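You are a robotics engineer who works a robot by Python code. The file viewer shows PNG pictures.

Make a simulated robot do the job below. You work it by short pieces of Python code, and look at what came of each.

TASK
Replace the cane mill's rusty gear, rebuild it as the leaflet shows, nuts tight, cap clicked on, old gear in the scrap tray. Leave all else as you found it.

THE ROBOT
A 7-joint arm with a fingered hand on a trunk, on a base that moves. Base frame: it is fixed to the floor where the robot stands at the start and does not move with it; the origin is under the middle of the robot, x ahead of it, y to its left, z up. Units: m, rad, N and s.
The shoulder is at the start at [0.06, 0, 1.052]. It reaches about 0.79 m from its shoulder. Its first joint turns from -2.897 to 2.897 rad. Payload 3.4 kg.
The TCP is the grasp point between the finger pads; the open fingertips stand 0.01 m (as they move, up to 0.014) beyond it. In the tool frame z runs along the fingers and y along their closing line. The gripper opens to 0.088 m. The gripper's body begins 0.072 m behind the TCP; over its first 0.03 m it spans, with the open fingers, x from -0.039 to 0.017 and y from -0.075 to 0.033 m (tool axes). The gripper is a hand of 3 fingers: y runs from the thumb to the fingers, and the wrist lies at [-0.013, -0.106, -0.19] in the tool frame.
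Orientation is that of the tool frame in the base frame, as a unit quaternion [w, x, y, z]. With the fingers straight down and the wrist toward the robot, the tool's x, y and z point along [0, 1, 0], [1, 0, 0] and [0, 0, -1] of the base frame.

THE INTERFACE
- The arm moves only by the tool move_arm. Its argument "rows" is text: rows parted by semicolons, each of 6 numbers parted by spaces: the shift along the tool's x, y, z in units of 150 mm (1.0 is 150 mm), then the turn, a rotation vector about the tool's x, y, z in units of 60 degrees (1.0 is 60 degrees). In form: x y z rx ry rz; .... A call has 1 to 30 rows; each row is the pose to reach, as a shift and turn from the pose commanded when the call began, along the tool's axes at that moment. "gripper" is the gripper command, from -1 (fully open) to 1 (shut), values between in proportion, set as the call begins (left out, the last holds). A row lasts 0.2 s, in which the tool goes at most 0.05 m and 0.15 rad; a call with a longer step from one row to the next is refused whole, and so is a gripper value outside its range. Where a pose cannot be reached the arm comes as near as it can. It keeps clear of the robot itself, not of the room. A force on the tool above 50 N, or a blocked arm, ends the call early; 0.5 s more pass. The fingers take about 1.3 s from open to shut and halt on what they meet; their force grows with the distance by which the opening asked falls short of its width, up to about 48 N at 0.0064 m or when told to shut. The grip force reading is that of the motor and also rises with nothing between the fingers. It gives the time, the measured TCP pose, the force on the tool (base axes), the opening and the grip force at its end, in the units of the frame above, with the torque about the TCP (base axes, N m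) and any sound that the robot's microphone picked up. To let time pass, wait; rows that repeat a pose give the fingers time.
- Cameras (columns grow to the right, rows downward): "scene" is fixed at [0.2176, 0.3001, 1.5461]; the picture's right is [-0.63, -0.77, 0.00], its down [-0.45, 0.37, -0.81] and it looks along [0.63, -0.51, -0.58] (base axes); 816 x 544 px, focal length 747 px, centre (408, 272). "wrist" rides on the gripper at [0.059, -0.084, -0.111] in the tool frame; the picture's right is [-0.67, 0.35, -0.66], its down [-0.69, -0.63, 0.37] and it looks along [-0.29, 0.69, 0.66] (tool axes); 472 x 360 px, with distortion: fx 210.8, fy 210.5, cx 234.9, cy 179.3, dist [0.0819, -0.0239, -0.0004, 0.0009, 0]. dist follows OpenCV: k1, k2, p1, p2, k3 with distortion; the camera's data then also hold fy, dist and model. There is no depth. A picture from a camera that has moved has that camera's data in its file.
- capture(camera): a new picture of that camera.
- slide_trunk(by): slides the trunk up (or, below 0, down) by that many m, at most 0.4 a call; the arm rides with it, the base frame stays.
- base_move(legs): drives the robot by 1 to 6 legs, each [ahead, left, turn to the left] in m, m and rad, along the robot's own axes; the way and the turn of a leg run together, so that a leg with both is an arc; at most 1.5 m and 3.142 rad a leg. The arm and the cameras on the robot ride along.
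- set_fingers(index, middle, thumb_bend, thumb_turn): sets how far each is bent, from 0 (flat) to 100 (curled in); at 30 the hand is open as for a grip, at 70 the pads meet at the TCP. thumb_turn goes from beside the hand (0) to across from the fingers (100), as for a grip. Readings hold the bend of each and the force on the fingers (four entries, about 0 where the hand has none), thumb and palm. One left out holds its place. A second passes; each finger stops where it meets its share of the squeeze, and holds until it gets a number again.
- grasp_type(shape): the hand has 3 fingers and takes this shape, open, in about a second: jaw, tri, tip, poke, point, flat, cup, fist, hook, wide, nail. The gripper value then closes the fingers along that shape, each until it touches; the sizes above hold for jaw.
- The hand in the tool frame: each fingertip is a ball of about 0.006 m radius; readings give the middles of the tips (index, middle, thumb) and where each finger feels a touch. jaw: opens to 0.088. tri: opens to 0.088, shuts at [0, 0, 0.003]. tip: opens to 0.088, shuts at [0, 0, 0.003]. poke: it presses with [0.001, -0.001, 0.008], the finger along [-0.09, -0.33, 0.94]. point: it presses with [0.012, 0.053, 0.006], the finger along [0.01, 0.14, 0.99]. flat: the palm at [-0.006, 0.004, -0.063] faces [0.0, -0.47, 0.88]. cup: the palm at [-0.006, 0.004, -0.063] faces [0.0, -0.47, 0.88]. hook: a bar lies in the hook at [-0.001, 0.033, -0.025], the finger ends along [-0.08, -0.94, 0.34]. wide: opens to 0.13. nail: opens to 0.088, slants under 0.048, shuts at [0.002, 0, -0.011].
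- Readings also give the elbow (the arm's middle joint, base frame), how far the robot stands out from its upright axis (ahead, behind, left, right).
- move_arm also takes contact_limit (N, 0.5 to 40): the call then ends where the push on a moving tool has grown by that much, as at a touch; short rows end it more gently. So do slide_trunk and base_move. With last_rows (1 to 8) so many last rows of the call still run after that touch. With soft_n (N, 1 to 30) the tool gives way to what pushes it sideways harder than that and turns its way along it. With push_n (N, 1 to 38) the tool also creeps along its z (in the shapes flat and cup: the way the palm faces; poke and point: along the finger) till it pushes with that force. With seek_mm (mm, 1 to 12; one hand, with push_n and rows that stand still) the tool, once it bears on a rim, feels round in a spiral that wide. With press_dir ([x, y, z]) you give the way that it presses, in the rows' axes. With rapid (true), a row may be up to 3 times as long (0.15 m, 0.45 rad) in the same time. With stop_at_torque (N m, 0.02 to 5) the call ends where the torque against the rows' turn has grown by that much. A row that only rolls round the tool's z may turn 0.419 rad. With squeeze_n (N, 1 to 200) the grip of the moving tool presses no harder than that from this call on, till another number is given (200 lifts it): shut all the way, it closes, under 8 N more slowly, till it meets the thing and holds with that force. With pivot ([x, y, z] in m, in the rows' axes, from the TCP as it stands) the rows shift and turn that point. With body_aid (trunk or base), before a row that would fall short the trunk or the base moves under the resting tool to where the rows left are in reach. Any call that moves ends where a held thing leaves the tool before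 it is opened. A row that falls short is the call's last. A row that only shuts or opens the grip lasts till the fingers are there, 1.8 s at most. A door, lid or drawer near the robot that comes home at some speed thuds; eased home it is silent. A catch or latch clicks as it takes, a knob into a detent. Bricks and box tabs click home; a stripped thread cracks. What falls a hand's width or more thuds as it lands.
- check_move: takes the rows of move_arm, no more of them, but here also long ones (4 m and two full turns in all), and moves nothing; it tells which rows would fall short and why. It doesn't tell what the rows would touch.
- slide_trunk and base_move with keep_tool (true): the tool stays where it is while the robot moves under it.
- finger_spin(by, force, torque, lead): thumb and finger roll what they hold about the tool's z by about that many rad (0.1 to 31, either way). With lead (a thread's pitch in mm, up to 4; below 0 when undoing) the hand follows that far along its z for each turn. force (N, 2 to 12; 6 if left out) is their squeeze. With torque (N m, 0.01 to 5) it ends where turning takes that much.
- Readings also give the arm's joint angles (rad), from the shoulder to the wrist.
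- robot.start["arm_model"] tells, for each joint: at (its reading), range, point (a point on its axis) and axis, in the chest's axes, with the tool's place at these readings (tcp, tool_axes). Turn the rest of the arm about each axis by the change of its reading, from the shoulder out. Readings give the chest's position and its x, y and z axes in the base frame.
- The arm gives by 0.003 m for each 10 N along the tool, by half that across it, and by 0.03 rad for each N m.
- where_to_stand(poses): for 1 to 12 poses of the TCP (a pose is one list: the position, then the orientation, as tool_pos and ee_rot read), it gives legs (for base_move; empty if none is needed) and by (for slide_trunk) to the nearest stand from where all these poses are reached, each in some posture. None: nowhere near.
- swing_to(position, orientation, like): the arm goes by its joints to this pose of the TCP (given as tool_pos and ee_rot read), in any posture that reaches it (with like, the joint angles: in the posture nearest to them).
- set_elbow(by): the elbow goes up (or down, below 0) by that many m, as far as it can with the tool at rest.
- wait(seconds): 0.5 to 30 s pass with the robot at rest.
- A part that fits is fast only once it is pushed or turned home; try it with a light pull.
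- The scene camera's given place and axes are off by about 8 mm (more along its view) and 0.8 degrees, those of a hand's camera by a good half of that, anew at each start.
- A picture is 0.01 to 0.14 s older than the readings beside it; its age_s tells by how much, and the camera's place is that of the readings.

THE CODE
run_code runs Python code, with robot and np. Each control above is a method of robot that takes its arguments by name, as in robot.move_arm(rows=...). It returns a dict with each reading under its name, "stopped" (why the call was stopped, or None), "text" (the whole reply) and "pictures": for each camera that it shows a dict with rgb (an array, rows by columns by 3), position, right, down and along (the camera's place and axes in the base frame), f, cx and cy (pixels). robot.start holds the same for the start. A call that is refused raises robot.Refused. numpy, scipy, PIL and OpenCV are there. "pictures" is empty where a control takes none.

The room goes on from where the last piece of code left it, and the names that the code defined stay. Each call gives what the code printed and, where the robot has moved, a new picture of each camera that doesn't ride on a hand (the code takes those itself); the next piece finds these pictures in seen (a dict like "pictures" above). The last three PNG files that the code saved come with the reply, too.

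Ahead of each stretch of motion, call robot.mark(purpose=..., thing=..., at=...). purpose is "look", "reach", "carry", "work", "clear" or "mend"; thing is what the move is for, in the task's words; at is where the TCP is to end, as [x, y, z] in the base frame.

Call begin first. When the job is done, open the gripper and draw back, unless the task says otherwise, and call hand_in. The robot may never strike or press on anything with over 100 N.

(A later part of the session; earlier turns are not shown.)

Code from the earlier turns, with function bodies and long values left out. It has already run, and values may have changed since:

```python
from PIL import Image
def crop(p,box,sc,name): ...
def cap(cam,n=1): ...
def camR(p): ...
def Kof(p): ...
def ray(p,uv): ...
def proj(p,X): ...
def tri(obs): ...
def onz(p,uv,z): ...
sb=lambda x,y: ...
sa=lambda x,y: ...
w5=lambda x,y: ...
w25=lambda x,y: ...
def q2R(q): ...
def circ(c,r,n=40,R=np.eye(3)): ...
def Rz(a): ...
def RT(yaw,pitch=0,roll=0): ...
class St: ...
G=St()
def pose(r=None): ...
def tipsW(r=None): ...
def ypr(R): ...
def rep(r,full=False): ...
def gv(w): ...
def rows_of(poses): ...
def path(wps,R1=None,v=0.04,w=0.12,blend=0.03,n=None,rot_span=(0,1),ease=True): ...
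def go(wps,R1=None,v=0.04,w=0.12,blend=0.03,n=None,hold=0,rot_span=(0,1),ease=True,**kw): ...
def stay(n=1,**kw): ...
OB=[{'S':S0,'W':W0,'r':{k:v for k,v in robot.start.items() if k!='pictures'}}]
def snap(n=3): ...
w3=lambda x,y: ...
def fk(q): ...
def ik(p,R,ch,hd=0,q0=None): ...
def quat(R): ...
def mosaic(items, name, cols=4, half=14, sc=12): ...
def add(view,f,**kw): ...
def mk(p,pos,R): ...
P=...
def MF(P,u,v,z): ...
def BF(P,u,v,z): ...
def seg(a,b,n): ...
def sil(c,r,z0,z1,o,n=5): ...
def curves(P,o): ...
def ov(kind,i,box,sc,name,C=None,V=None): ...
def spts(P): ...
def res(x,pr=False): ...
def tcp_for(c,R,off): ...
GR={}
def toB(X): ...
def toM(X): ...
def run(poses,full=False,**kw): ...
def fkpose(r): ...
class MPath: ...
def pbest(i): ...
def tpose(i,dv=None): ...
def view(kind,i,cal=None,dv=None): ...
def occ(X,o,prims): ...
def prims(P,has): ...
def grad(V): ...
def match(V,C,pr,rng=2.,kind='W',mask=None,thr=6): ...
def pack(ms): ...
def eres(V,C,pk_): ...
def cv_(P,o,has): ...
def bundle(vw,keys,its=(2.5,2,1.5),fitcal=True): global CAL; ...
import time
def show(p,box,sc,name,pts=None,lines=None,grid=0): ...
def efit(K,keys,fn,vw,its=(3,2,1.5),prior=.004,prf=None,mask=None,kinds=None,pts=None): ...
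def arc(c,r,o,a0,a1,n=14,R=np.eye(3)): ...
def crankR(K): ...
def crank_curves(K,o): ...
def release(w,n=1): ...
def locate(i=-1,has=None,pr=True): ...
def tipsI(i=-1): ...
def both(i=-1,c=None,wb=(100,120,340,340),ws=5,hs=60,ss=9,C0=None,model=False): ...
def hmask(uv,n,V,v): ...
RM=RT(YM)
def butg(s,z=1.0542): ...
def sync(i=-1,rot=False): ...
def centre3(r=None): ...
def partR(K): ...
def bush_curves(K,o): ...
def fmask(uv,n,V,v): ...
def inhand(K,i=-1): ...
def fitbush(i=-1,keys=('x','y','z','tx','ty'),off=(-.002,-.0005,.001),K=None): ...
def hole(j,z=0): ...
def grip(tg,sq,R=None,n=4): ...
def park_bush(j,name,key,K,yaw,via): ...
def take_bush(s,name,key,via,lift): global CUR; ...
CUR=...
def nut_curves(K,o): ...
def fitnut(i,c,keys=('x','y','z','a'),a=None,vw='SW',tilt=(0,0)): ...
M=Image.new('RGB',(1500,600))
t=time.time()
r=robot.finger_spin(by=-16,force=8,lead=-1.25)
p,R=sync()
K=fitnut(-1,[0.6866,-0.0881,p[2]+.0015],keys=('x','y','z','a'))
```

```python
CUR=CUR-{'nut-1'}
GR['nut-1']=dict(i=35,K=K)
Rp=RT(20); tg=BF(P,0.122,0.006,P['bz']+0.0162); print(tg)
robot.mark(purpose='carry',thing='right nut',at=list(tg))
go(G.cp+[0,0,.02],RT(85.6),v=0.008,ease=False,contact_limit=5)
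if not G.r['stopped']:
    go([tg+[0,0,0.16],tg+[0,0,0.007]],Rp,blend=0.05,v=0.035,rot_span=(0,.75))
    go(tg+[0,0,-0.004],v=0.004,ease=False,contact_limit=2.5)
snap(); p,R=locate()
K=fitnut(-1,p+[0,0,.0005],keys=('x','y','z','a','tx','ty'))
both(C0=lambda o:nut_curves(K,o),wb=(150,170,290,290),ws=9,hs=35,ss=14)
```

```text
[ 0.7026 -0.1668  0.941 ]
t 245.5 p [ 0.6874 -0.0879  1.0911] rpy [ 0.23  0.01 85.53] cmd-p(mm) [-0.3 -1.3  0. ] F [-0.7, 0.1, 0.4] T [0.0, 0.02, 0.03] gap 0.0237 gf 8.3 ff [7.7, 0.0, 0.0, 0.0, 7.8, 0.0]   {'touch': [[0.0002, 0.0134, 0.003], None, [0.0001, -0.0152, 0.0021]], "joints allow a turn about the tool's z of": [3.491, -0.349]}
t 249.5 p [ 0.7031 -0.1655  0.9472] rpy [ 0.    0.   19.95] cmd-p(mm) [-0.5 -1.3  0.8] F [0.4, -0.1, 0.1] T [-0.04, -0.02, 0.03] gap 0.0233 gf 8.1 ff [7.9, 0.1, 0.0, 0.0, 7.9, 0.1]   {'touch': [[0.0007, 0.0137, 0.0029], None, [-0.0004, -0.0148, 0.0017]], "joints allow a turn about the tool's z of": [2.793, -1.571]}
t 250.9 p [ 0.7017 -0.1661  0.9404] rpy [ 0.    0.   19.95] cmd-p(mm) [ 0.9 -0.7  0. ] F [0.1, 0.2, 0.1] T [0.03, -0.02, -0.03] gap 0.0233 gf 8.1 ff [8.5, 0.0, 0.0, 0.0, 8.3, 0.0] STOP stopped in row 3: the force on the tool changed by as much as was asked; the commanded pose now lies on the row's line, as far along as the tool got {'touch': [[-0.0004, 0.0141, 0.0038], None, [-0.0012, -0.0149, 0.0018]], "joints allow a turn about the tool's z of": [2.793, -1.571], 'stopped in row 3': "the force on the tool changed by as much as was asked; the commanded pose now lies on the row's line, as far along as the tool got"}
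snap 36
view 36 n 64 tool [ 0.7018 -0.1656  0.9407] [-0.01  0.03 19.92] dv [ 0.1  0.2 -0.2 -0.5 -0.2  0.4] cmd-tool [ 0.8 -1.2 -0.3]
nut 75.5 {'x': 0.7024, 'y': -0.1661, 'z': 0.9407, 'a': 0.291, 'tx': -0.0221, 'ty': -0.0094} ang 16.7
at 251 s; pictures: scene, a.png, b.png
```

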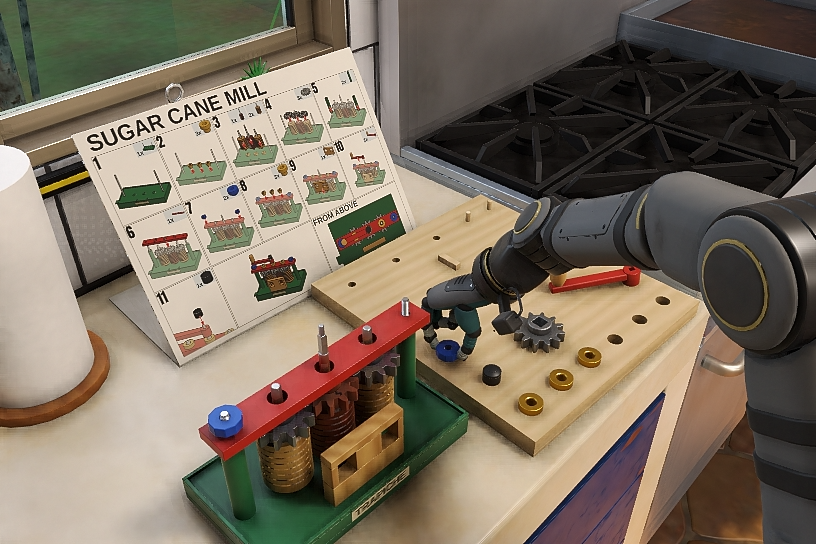

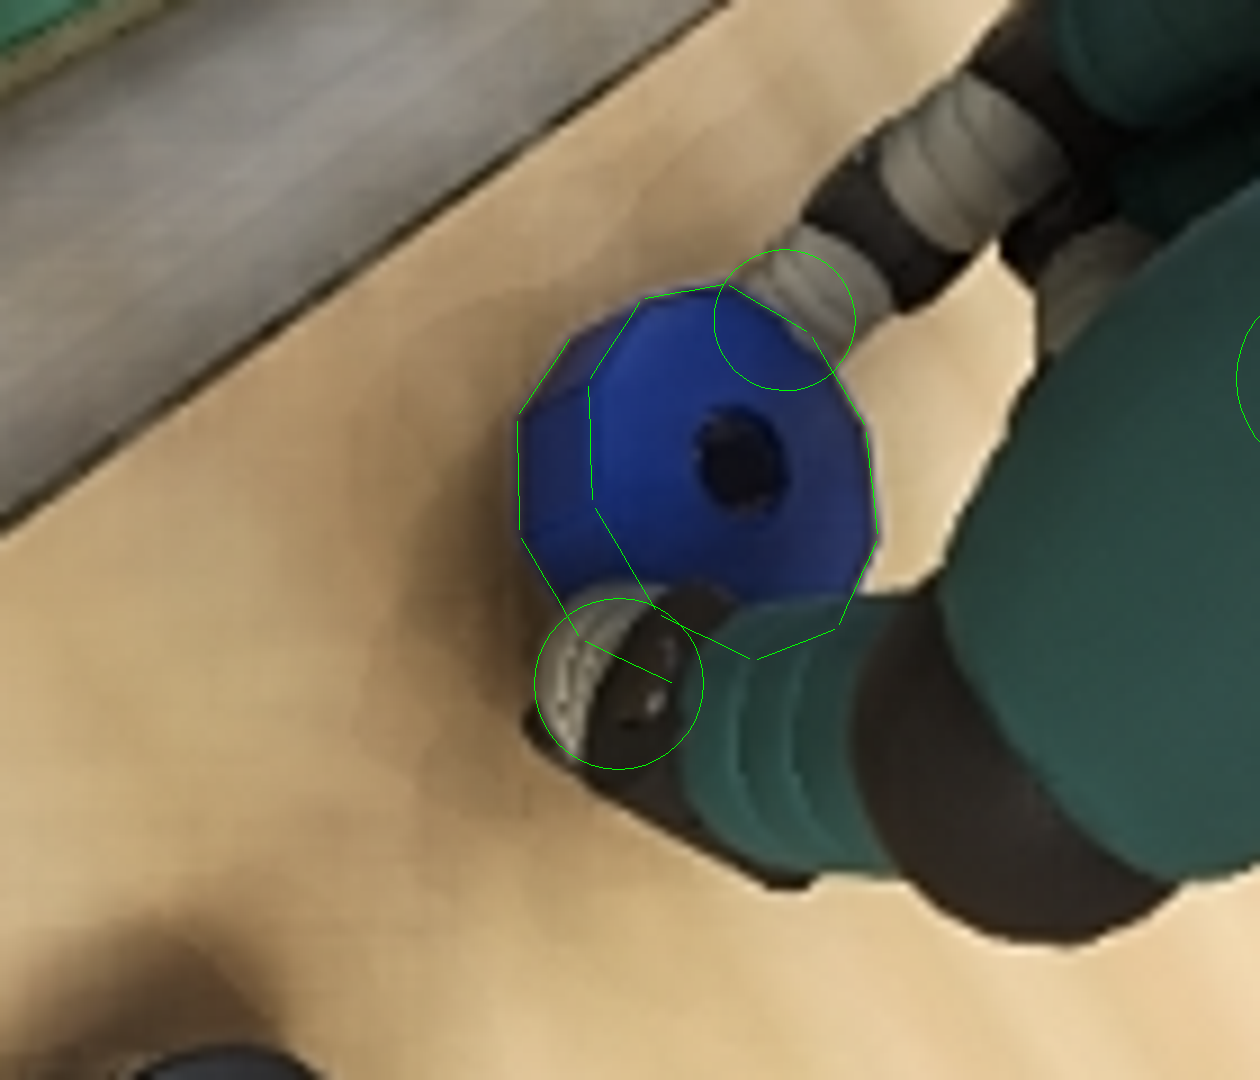

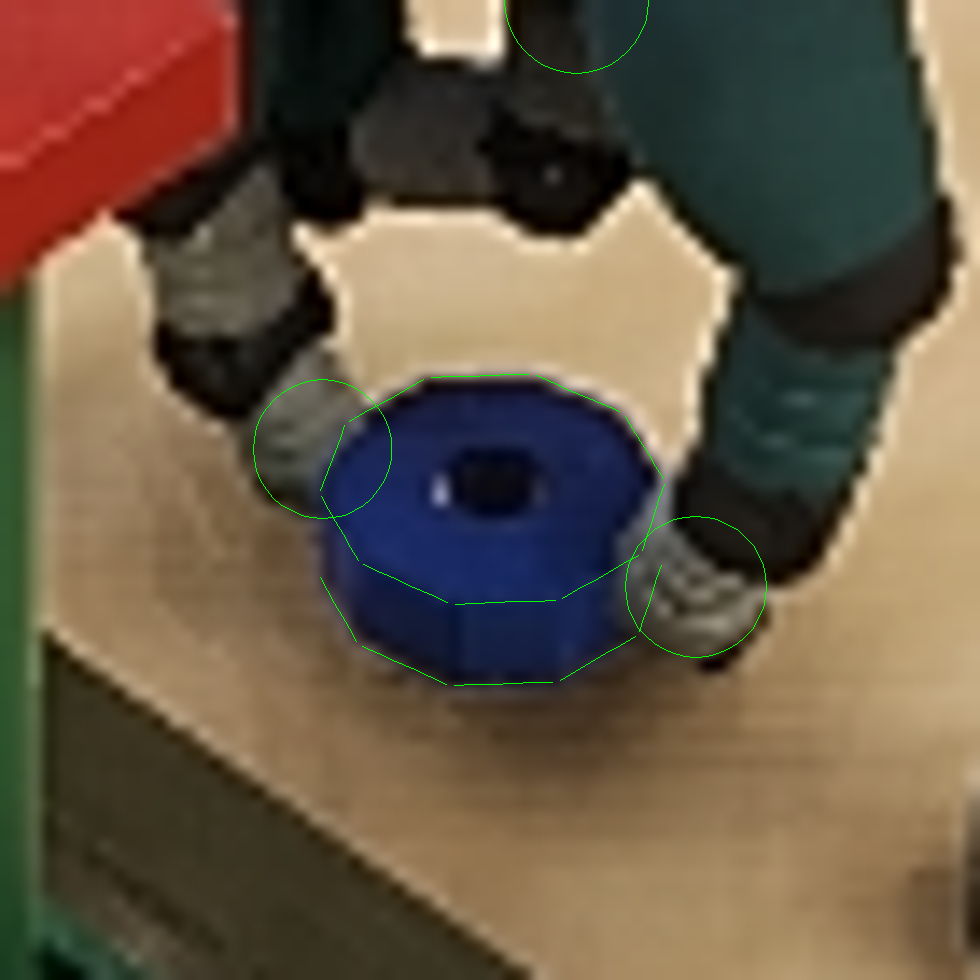

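```python
GR['nut-1_park']=dict(cp=tpose(36)[0].copy(),cR=G.cR.copy(),K=K)
robot.mark(purpose='clear',thing='right nut',at=list(G.cp+[0,0,.05])); release(0.044)
KL=fitnut(28,MF(P,0,P['ps'],1.0602),vw='SW')
Rn=RT(-20); tg=np.array([KL['x'],KL['y'],1.0585]); print(tg,MF(P,0,P['ps'],0))
robot.mark(purpose='reach',thing='left nut',at=list(tg))
go([G.cp+[0,0,.195],tg+[0,0,.075],tg],Rn,blend=[0.06,0.045],v=0.045,rot_span=(.35,.9)); snap(); p,R=locate()
K=fitnut(-1,tg+[0,0,.0017])
both(C0=lambda o:nut_curves(K,o),wb=(150,170,290,290),ws=9,hs=45,ss=11)
```

```text
t 252.3 p [ 0.7016 -0.166   0.9403] rpy [ 0.    0.   19.95] cmd-p(mm) [ 1.  -0.8  0.1] F [-0.5, -0.5, 0.3] T [-0.01, 0.02, 0.01] gap 0.0425 gf 0.1 ff [0.0, 0.0, 0.1, 0.1, 0.0, 0.0]   {'mean force': [0.13, -0.12, 0.11], "joints allow a turn about the tool's z of": [2.793, -1.571]}
nut 93.6 {'x': 0.6618, 'y': 0.134, 'z': 1.0607, 'a': 0.1153} ang 6.6
[0.6618 0.134  1.0585] [0.6625 0.134  0.    ]
t 256.8 p [0.6617 0.1344 1.0579] rpy [ -0.09   0.07 -19.79] cmd-p(mm) [ 0.1 -0.4  0.6] F [-0.1, 0.0, 0.7] T [-0.01, 0.01, 0.01] gap 0.0425 gf 0.0 ff [0.1, 0.0, 0.0, 0.1, 0.0, 0.0]   {"joints allow a turn about the tool's z of": [1.222, -2.618]}
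snap 37
view 37 n 172 tool [0.6617 0.1346 1.0587] [ -0.2   -0.02 -19.74] dv [ 0.4  0.2  0.1 -1.1  0.   0.9] cmd-tool [ 0.1 -0.5 -0.2]
nut 62.1 {'x': 0.6619, 'y': 0.1343, 'z': 1.0601, 'a': 0.0904} ang 5.2
at 257 s; pictures: scene, a.png, b.png
```

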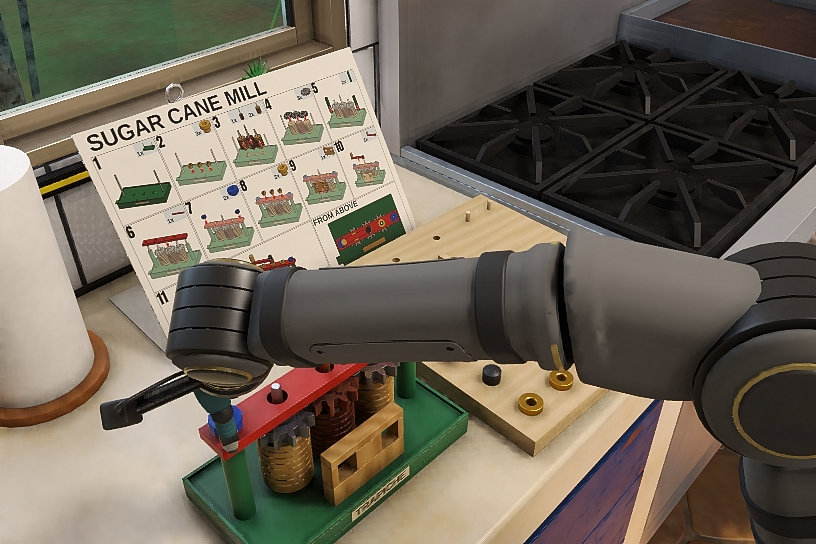

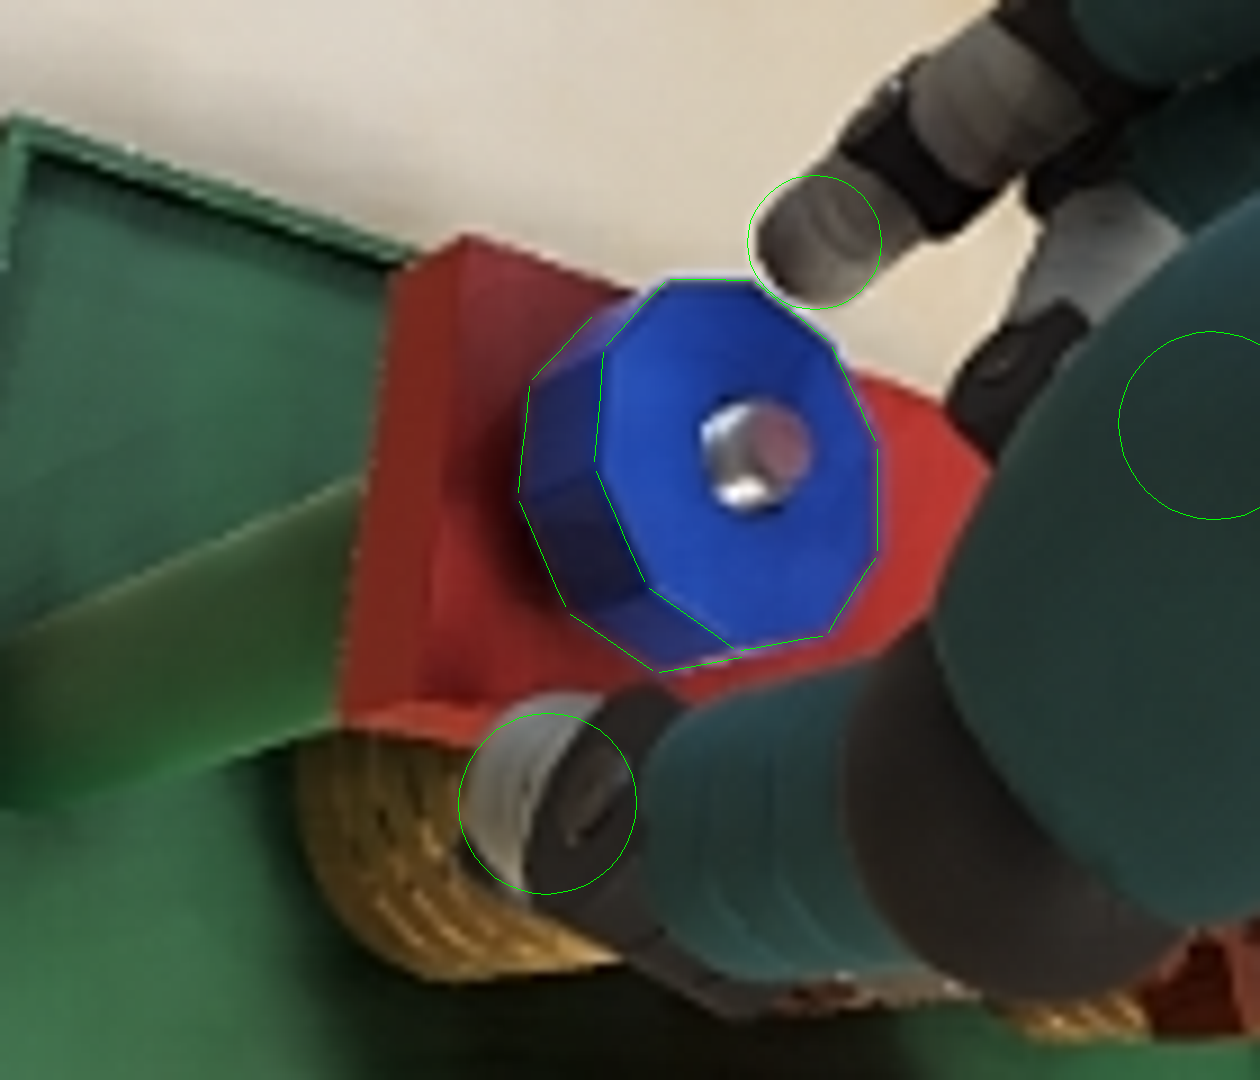

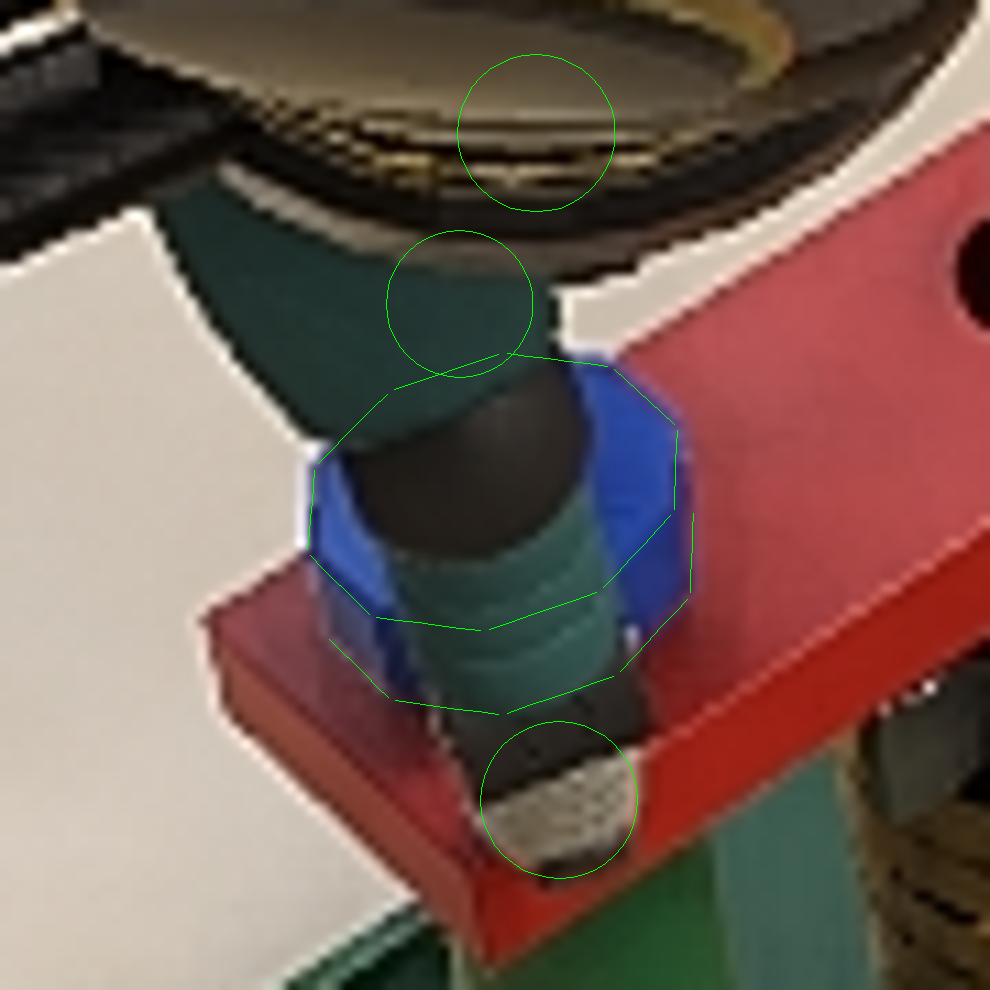

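```python
NUTL0=K
robot.mark(purpose='work',thing='left nut',at=list(G.cp+[0,0,.006]))
r=robot.finger_spin(by=-31,force=10,lead=-1.25); rep(r,True); G.cp,G.cR=pose(r); snap(); p,R=sync(); G.cR=R
K=fitnut(-1,[0.6619,0.1342,p[2]+.0015],keys=('x','y','z','a'))
both(C0=lambda o:nut_curves(K,o),wb=(150,170,290,290),ws=9,hs=35,ss=14)
```

```text
time_s: 322.0
tool_pos: [0.6627, 0.1341, 1.0625]
ee_rot: [0.008, -0.171, 0.985, 0.004]
force: [0.2, -0.2, -0.2]
mean force: [0.15, 0.42, 0.05]
ft_torque: [0.03, 0.01, 0.02]
finger_gap: 0.03
gripper_force: 0.0
shape: tip
bend: [55.0, 93.0, 56.0, 100.0]
finger forces: [0.0, 0.0, 0.1, 0.0, 0.1, 0.0]
fingertips: [[-0.0005, 0.0224, 0.0051], [-0.0073, -0.004, -0.0399], [-0.0006, -0.0223, 0.0026]]
joint angles: [0.04, 0.693, 0.475, 0.984, 0.356, 1.517, -1.606]
elbow: [0.4128, -0.0636, 1.2347]
trunk travel left (down, up): [-0.527, 0.063]
robot x, y, heading: [0.162, -0.0678, -0.002]
stands out: [0.595, 0.274, 0.269, 0.268]
chest position: [0.1615, -0.0676, 1.053]
chest axes: [[1.0, -0.0015, 0.0], [0.0015, 1.0, -0.0007], [0.0, 0.0007, 1.0]]
fingers rolled: -14.835
strokes: 6
snap 38
view 38 n 61 tool [0.6623 0.1331 1.0627] [ -0.98  -0.22 109.75] dv [ 1.1 -0.2 -0.1 -0.1 -0.5  0.9] cmd-tool [ 0.4  1.  -0.2]
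nut 82.2 {'x': 0.662, 'y': 0.1337, 'z': 1.0632, 'a': 0.5423} ang 31.1
at 322 s; pictures: scene, a.png, b.png
```

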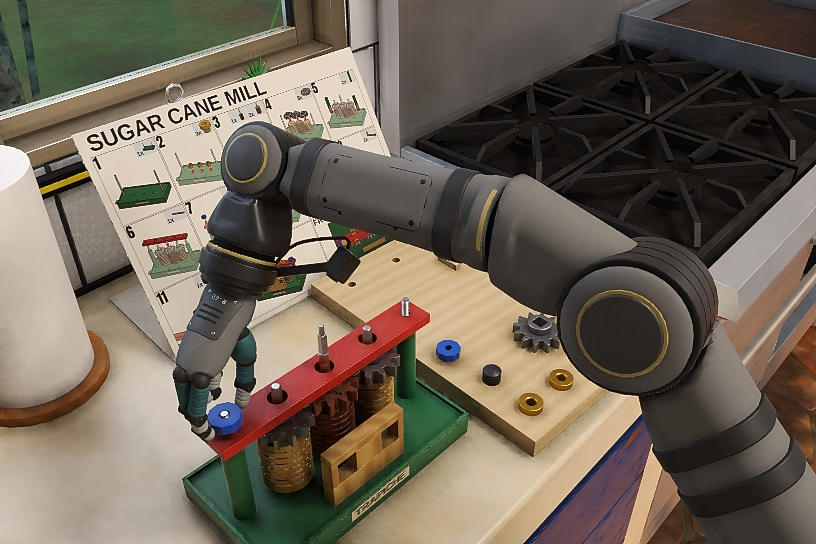

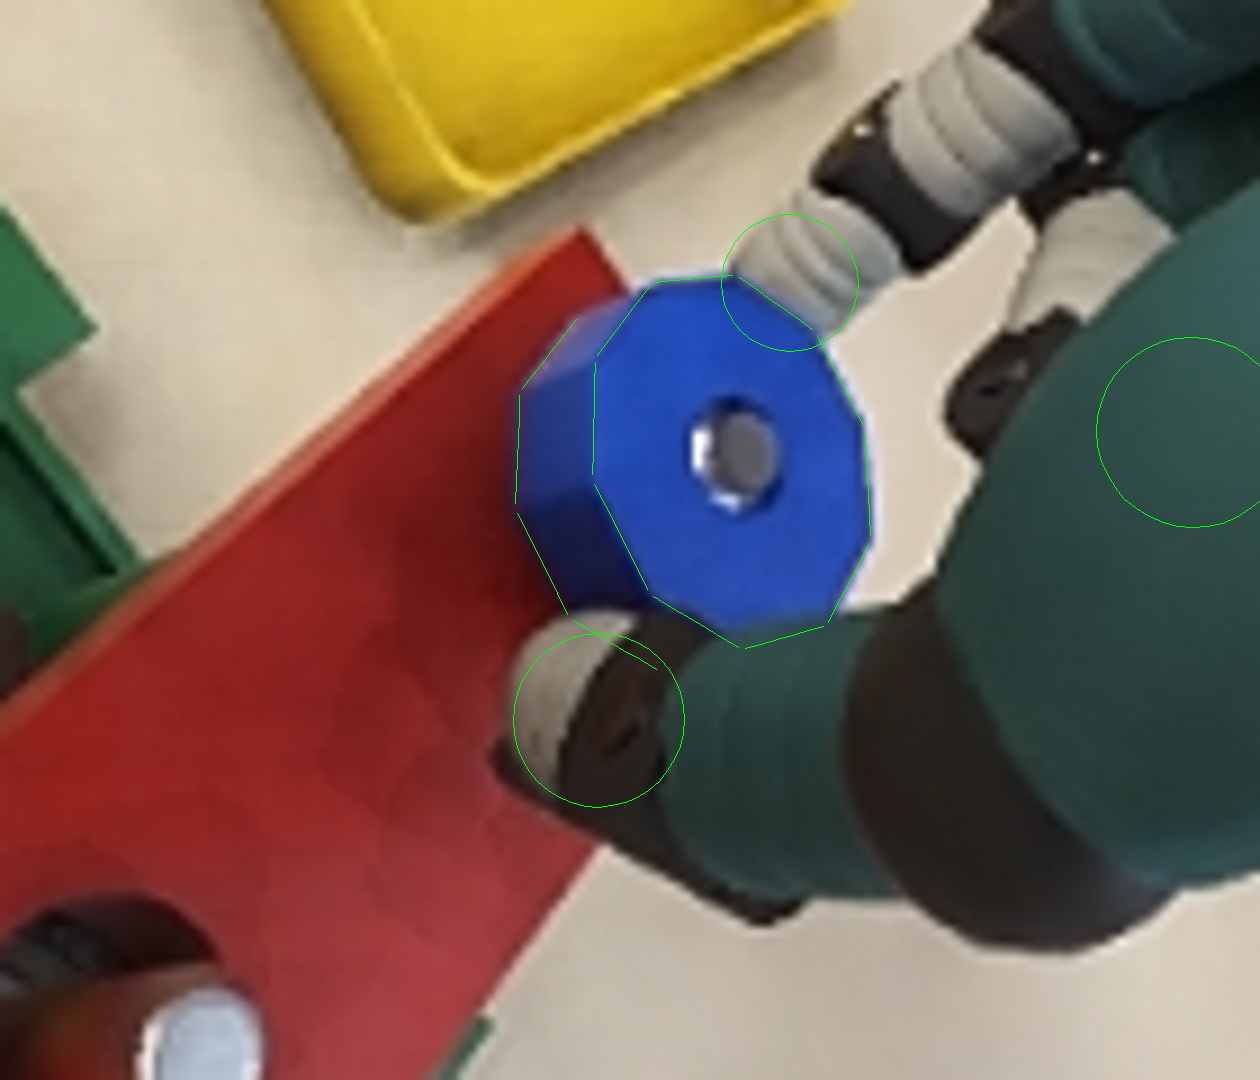

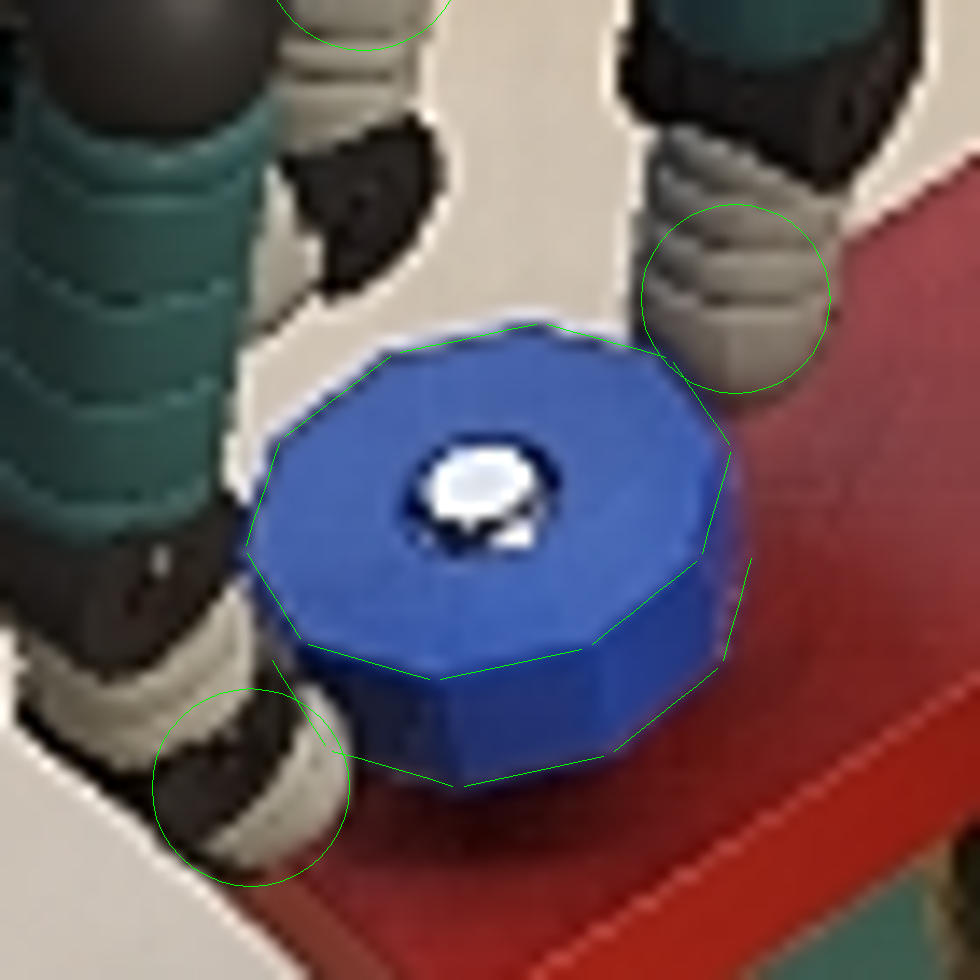

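```python
crop(OB[38]['W'],(0,0,472,360),3,'c.png')
go([0.6620,0.1340,1.0615],RT(109.7),n=1)
r=robot.finger_spin(by=-20,force=8,lead=-1.25); rep(r,True); G.cp,G.cR=pose(r); snap(); p,R=sync(); G.cR=R
K=fitnut(-1,[0.6619,0.1342,p[2]+.001],keys=('x','y','z','a'))
both(C0=lambda o:nut_curves(K,o),wb=(150,170,290,290),ws=6,hs=35,ss=10)
```

```text
t 322.6 p [0.6626 0.136  1.0626] rpy [  0.23  -0.04 109.7 ] cmd-p(mm) [-0.6 -2.  -1.1] F [-0.1, -0.7, 1.3] T [0.0, -0.02, -0.02] gap 0.03 gf 0.0 ff [0.0, 0.1, 0.0, 0.1, 0.0, 0.0]   {"joints allow a turn about the tool's z of": [3.491, -0.349]}
time_s: 380.3
tool_pos: [0.6618, 0.1347, 1.0715]
ee_rot: [0.005, -0.167, 0.986, 0.004]
force: [0.1, 0.6, 0.0]
ft_torque: [-0.01, 0.0, -0.01]
finger_gap: 0.0249
gripper_force: 7.9
shape: tip
bend: [60.0, 100.0, 58.0, 100.0]
finger forces: [7.8, 0.1, 0.0, 0.0, 7.8, 0.0]
fingertips: [[0.0003, 0.0173, 0.0025], [-0.0068, -0.001, -0.0497], [0.0005, -0.0193, 0.0022]]
touch: [[0.0002, 0.0134, 0.0029], -, [-0.0002, -0.0144, 0.0026]]
joint angles: [0.017, 0.691, 0.445, 0.949, 0.374, 1.546, -1.587]
elbow: [0.4107, -0.0599, 1.2359]
trunk travel left (down, up): [-0.527, 0.063]
robot x, y, heading: [0.162, -0.0678, -0.002]
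stands out: [0.596, 0.274, 0.269, 0.268]
chest position: [0.1615, -0.0675, 1.053]
chest axes: [[1.0, -0.0015, 0.0], [0.0015, 1.0, -0.0007], [0.0, 0.0007, 1.0]]
fingers rolled: -12.566
strokes: 5
stopped: it has come off its thread and is still held
snap 39
view 39 n 64 tool [0.6617 0.1336 1.0711] [ -0.61  -0.32 109.3 ] dv [ 0.2 -0.2 -0.3 -0.  -0.3  0.7] cmd-tool [0.1 1.1 0.4]
nut 58.2 {'x': 0.6622, 'y': 0.1331, 'z': 1.0721, 'a': -0.0269} ang 34.5
at 380 s; pictures: scene, c.png, a.png, b.png
```

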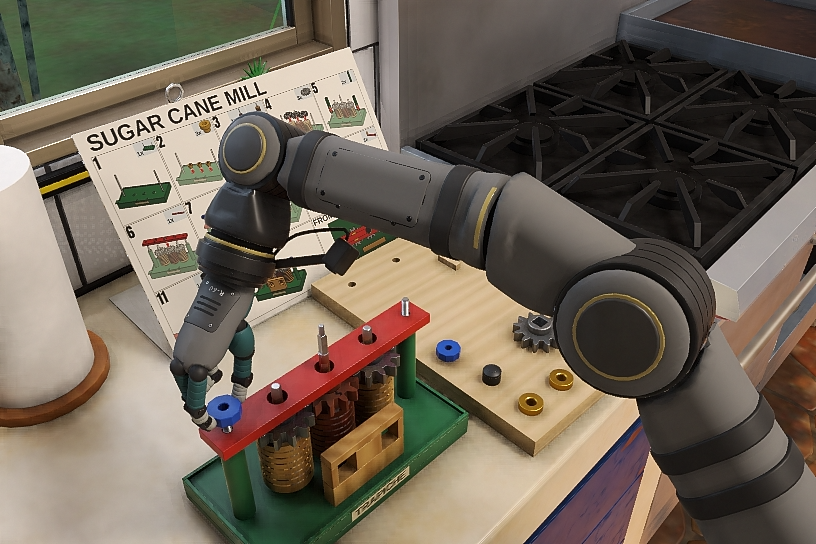

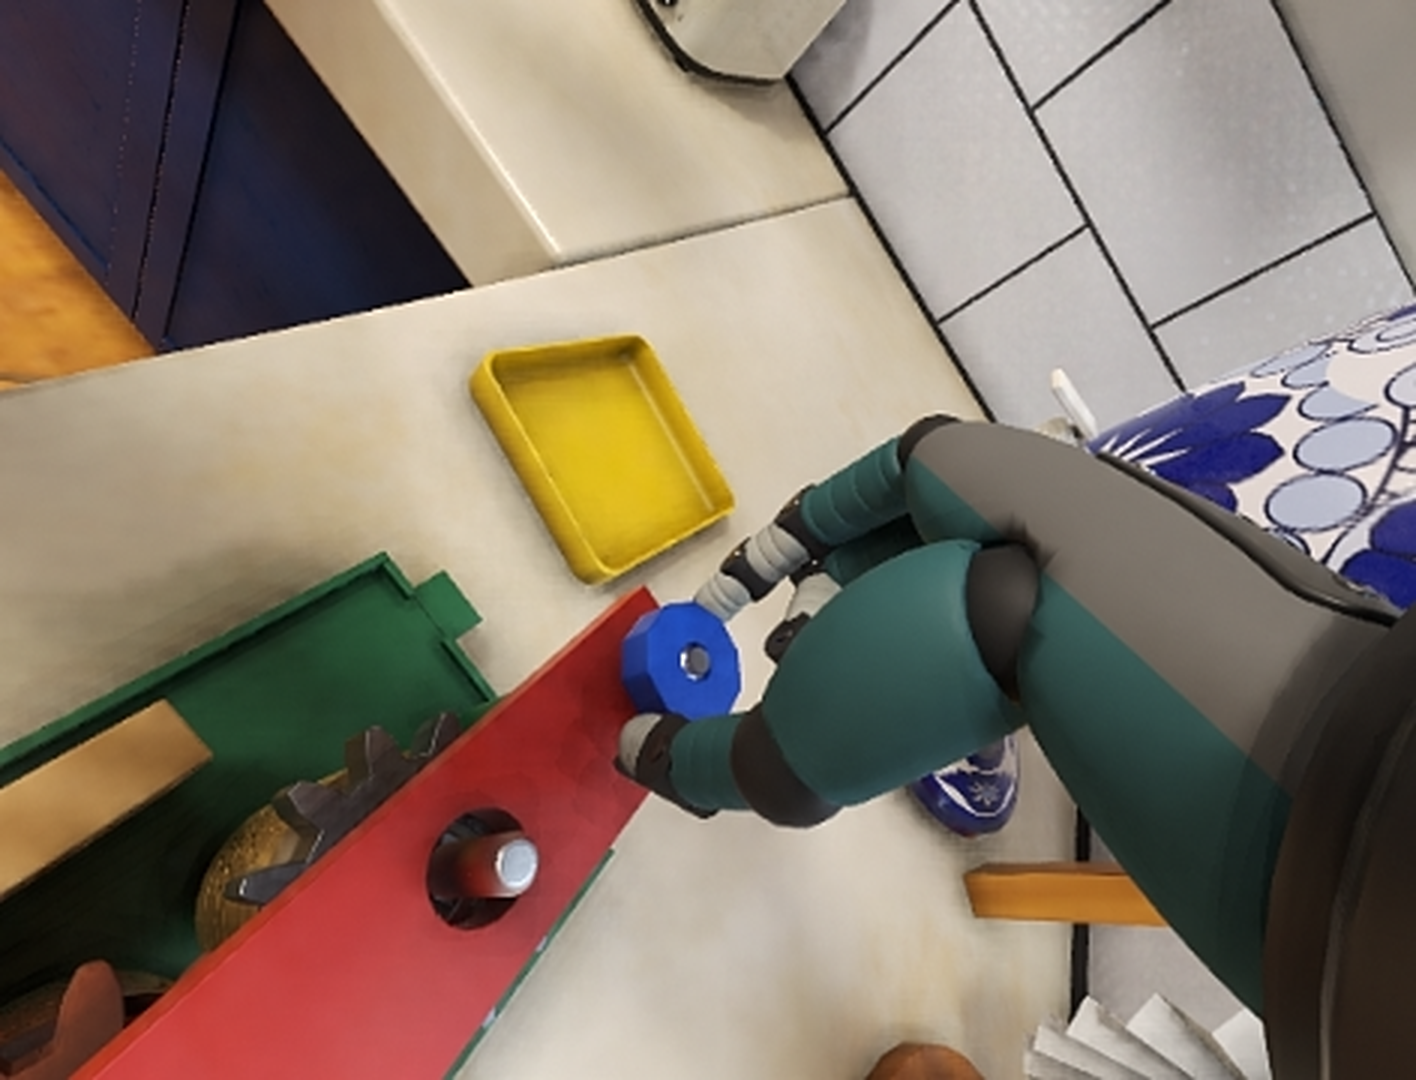

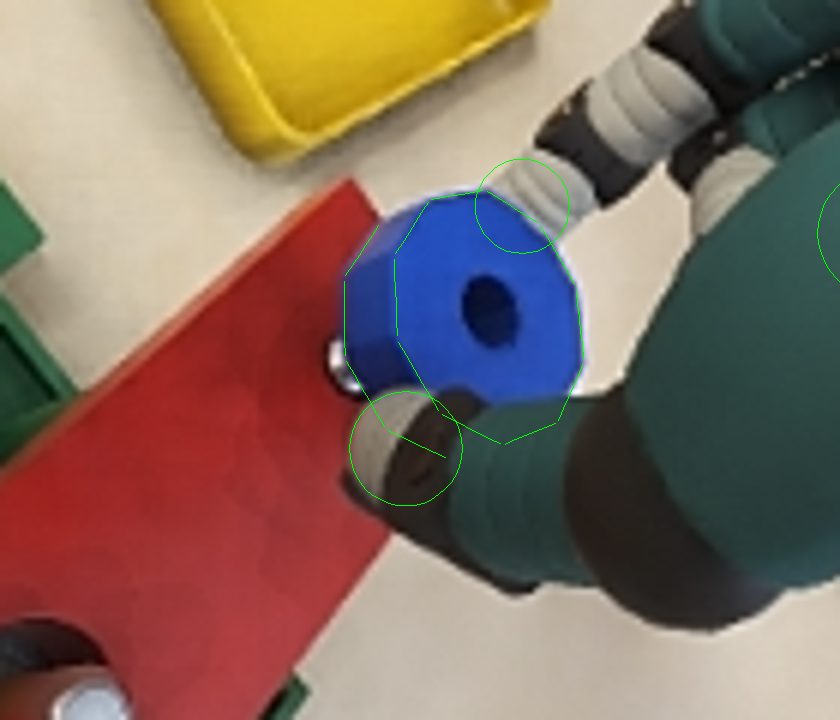

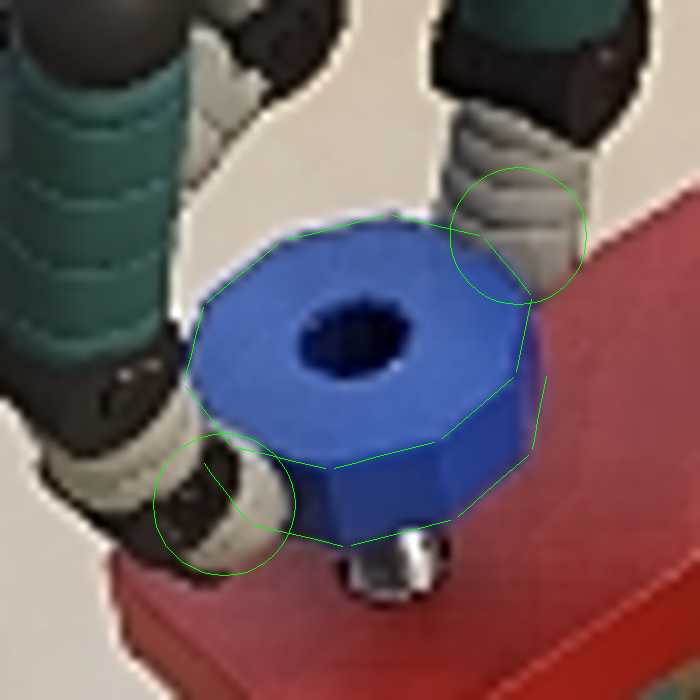

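```python
CUR=CUR-{'nut1'}
Rp=RT(10); tg=BF(P,0.122,-0.040,P['bz']+0.015); print(tg)
robot.mark(purpose='carry',thing='left nut',at=list(tg))
go(G.cp+[0,0,.02],RT(109.3),v=0.008,ease=False,contact_limit=5)
if not G.r['stopped']:
    go([G.cp+[0,0,.045],tg+[-0.005,0,0.19],tg+[0,0,0.007]],Rp,blend=[0.035,0.08],v=0.04,rot_span=(0.03,.7))
    go(tg+[0,0,-0.004],v=0.004,ease=False,contact_limit=2.5)
snap(); p,R=locate()
K=fitnut(-1,p+[0,0,.001],keys=('x','y','z','a','tx','ty'))
both(C0=lambda o:nut_curves(K,o),wb=(130,150,310,310),ws=6,hs=50,ss=9)
```

```text
[ 0.7062 -0.2127  0.9398]
t 381.6 p [0.6623 0.1341 1.0919] rpy [ -0.11   0.02 109.34] cmd-p(mm) [-0.6 -0.5 -0.8] F [0.6, -0.2, 0.0] T [0.01, -0.01, 0.01] gap 0.024 gf 8.1 ff [7.3, 0.1, 0.0, 0.0, 7.3, 0.0]   {'touch': [[-0.0003, 0.0124, 0.0029], None, [-0.001, -0.0153, 0.002]], "joints allow a turn about the tool's z of": [3.316, -0.175]}
t 388.5 p [ 0.7084 -0.2112  0.9456] rpy [-0.16  0.01 10.23] cmd-p(mm) [-2.2 -1.5  1.2] F [0.6, -0.4, 0.4] T [0.04, 0.03, -0.02] gap 0.0239 gf 8.1 ff [7.2, 0.0, 0.0, 0.1, 7.1, 0.0]   {'touch': [[-0.0001, 0.0126, 0.0023], None, [-0.0012, -0.0151, 0.0015]], "joints allow a turn about the tool's z of": [2.618, -1.396]}
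t 389.8 p [ 0.7071 -0.2108  0.9402] rpy [-0.16  0.01 10.23] cmd-p(mm) [-0.9 -1.9  0. ] F [-0.5, -0.6, 0.1] T [-0.02, 0.03, 0.0] gap 0.0239 gf 8.3 ff [7.8, 0.1, 0.1, 0.0, 7.6, 0.0] STOP stopped in row 3: the force on the tool changed by as much as was asked; the commanded pose now lies on the row's line, as far along as the tool got {'touch': [[0.0002, 0.0128, 0.0033], None, [-0.0016, -0.0148, 0.003]], "joints allow a turn about the tool's z of": [2.618, -1.396], 'stopped in row 3': "the force on the tool changed by as much as was asked; the commanded pose now lies on the row's line, as far along as the tool got"}
snap 40
view 40 n 85 tool [ 0.7069 -0.2105  0.9402] [-0.19  0.02 10.22] dv [-0.2  0.7  0.3 -0.3  0.1 -0.1] cmd-tool [-0.7 -2.2  0. ]
nut 78.4 {'x': 0.7069, 'y': -0.2114, 'z': 0.9404, 'a': 0.1485, 'tx': -0.0186, 'ty': -0.0163} ang 8.5
at 390 s; pictures: scene, a.png, b.png
```

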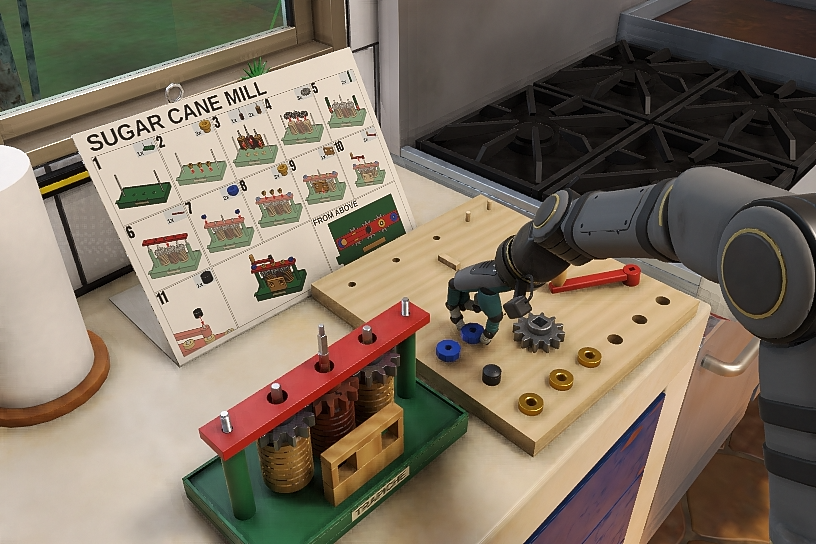

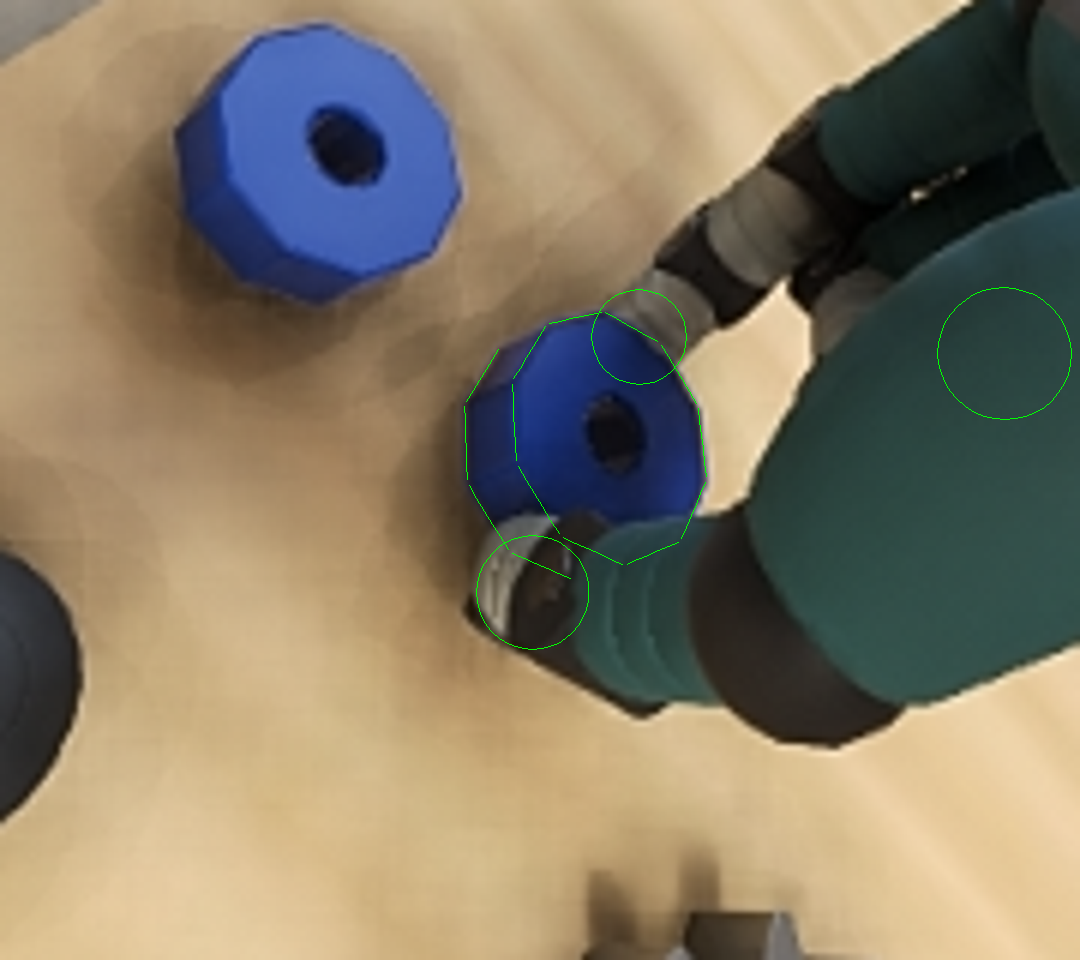

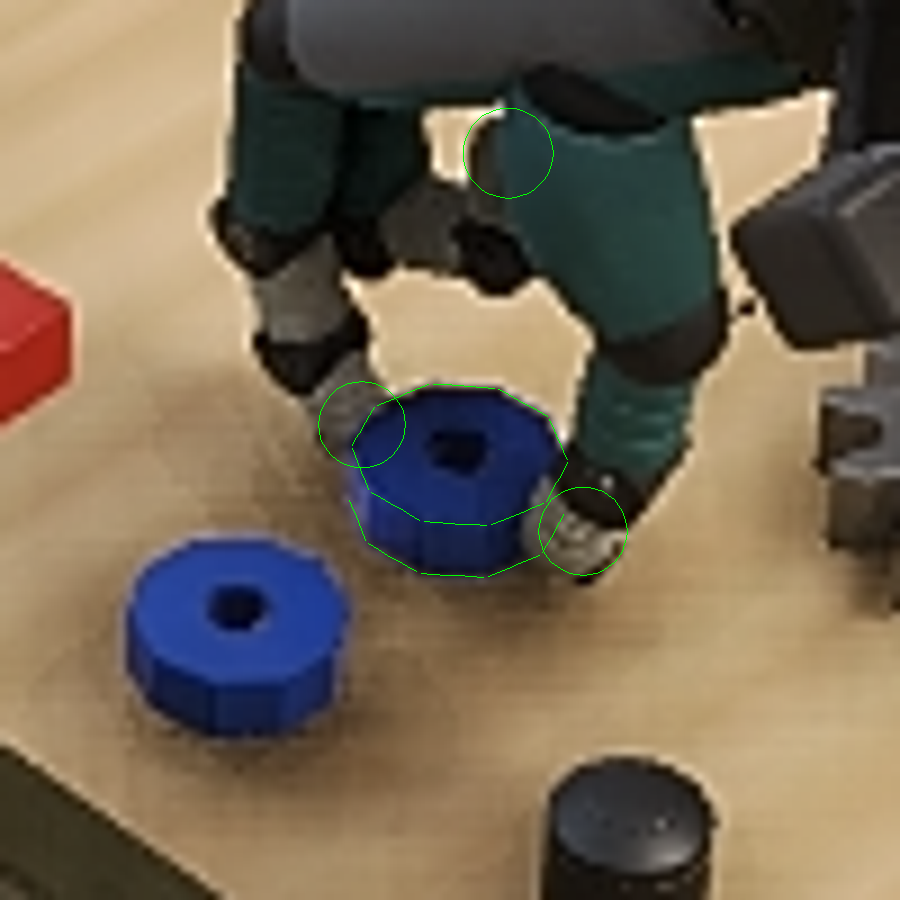

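```python
GR['nut1_park']=dict(cp=tpose(40)[0].copy(),cR=G.cR.copy(),K=K)
G.cp=(G.cp+tpose(40)[0])/2
robot.mark(purpose='clear',thing='left nut',at=list(G.cp+[0,0,.05])); release(0.044)
tg=tcp_for(MF(P,0,0,1.0415),RM,[-0.0015,-0.0005,0]); print(tg)
robot.mark(purpose='reach',thing='top bar',at=list(tg))
go([G.cp+[0,0,.19],tg+[0,0,.085]],RM,blend=0.08,v=0.045)
rep(robot.grasp_type(shape='jaw')); snap(); sync()
go(tg+[0,0,.016],v=0.025,gripper=gv(0.056))
go(tg,v=0.005,ease=False,contact_limit=2.5); snap(); locate()
both(model=True)
```

```text
t 391.4 p [ 0.7071 -0.2107  0.9402] rpy [-0.16  0.01 10.23] cmd-p(mm) [-0.6 -0.9 -0. ] F [-0.1, -0.5, 0.4] T [0.03, 0.02, -0.01] gap 0.0437 gf 0.1 ff [0.0, 0.0, 0.0, 0.1, 0.1, 0.0]   {'mean force': [-0.09, 0.08, 0.15], "joints allow a turn about the tool's z of": [2.618, -1.396]}
[0.6751 0.0244 1.0415]
t 395.2 p [0.6741 0.0251 1.1275] rpy [-0.32  0.02  6.65] cmd-p(mm) [ 1.  -0.7 -1. ] F [-0.6, 0.4, -0.4] T [0.03, 0.01, -0.04] gap 0.0437 gf 0.0 ff [0.1, 0.0, 0.0, 0.0, 0.0, 0.1]   {"joints allow a turn about the tool's z of": [1.745, -1.745]}
t 396.1 p [0.6744 0.0253 1.1273] rpy [-0.32  0.02  6.49] cmd-p(mm) [ 0.7 -0.9 -0.8] F [-0.2, -0.5, -0.1] T [0.04, 0.03, 0.01] gap 0.0785 gf 0.1 ff [0.0, 0.0, 0.0, 0.1, 0.1, 0.1]   
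snap 41
view 41 n 237 tool [0.6749 0.0251 1.1256] [-0.29 -0.05  6.48] dv [-0.2 -0.4 -1.2  0.1 -0.3  0.6] cmd-tool [ 0.2 -0.7  0.9]
t 399.0 p [0.6752 0.0226 1.0586] rpy [-0.32  0.02  6.49] cmd-p(mm) [-0.1  1.8 -1.1] F [-0.5, -0.3, 0.3] T [-0.01, 0.01, 0.0] gap 0.0552 gf 0.0 ff [0.1, 0.0, 0.0, 0.0, 0.1, 0.0]   {"joints allow a turn about the tool's z of": [2.094, -2.094]}
t 400.3 p [0.6761 0.0247 1.0418] rpy [-0.32  0.02  6.49] cmd-p(mm) [-1.  -0.3 -0.3] F [-0.3, -0.2, -0.5] T [-0.03, 0.03, 0.0] gap 0.0555 gf 0.1 ff [0.0, 0.0, 0.0, 0.0, 0.0, 0.1]   {"joints allow a turn about the tool's z of": [2.094, -2.094]}
snap 42
view 42 n 221 tool [0.6754 0.0247 1.0419] [-0.31 -0.01  6.46] dv [-0.8  0.3 -0.6 -0.9 -0.2  0.6] cmd-tool [-0.3 -0.3 -0.4]
at 400 s; pictures: scene, a.png, b.png
```

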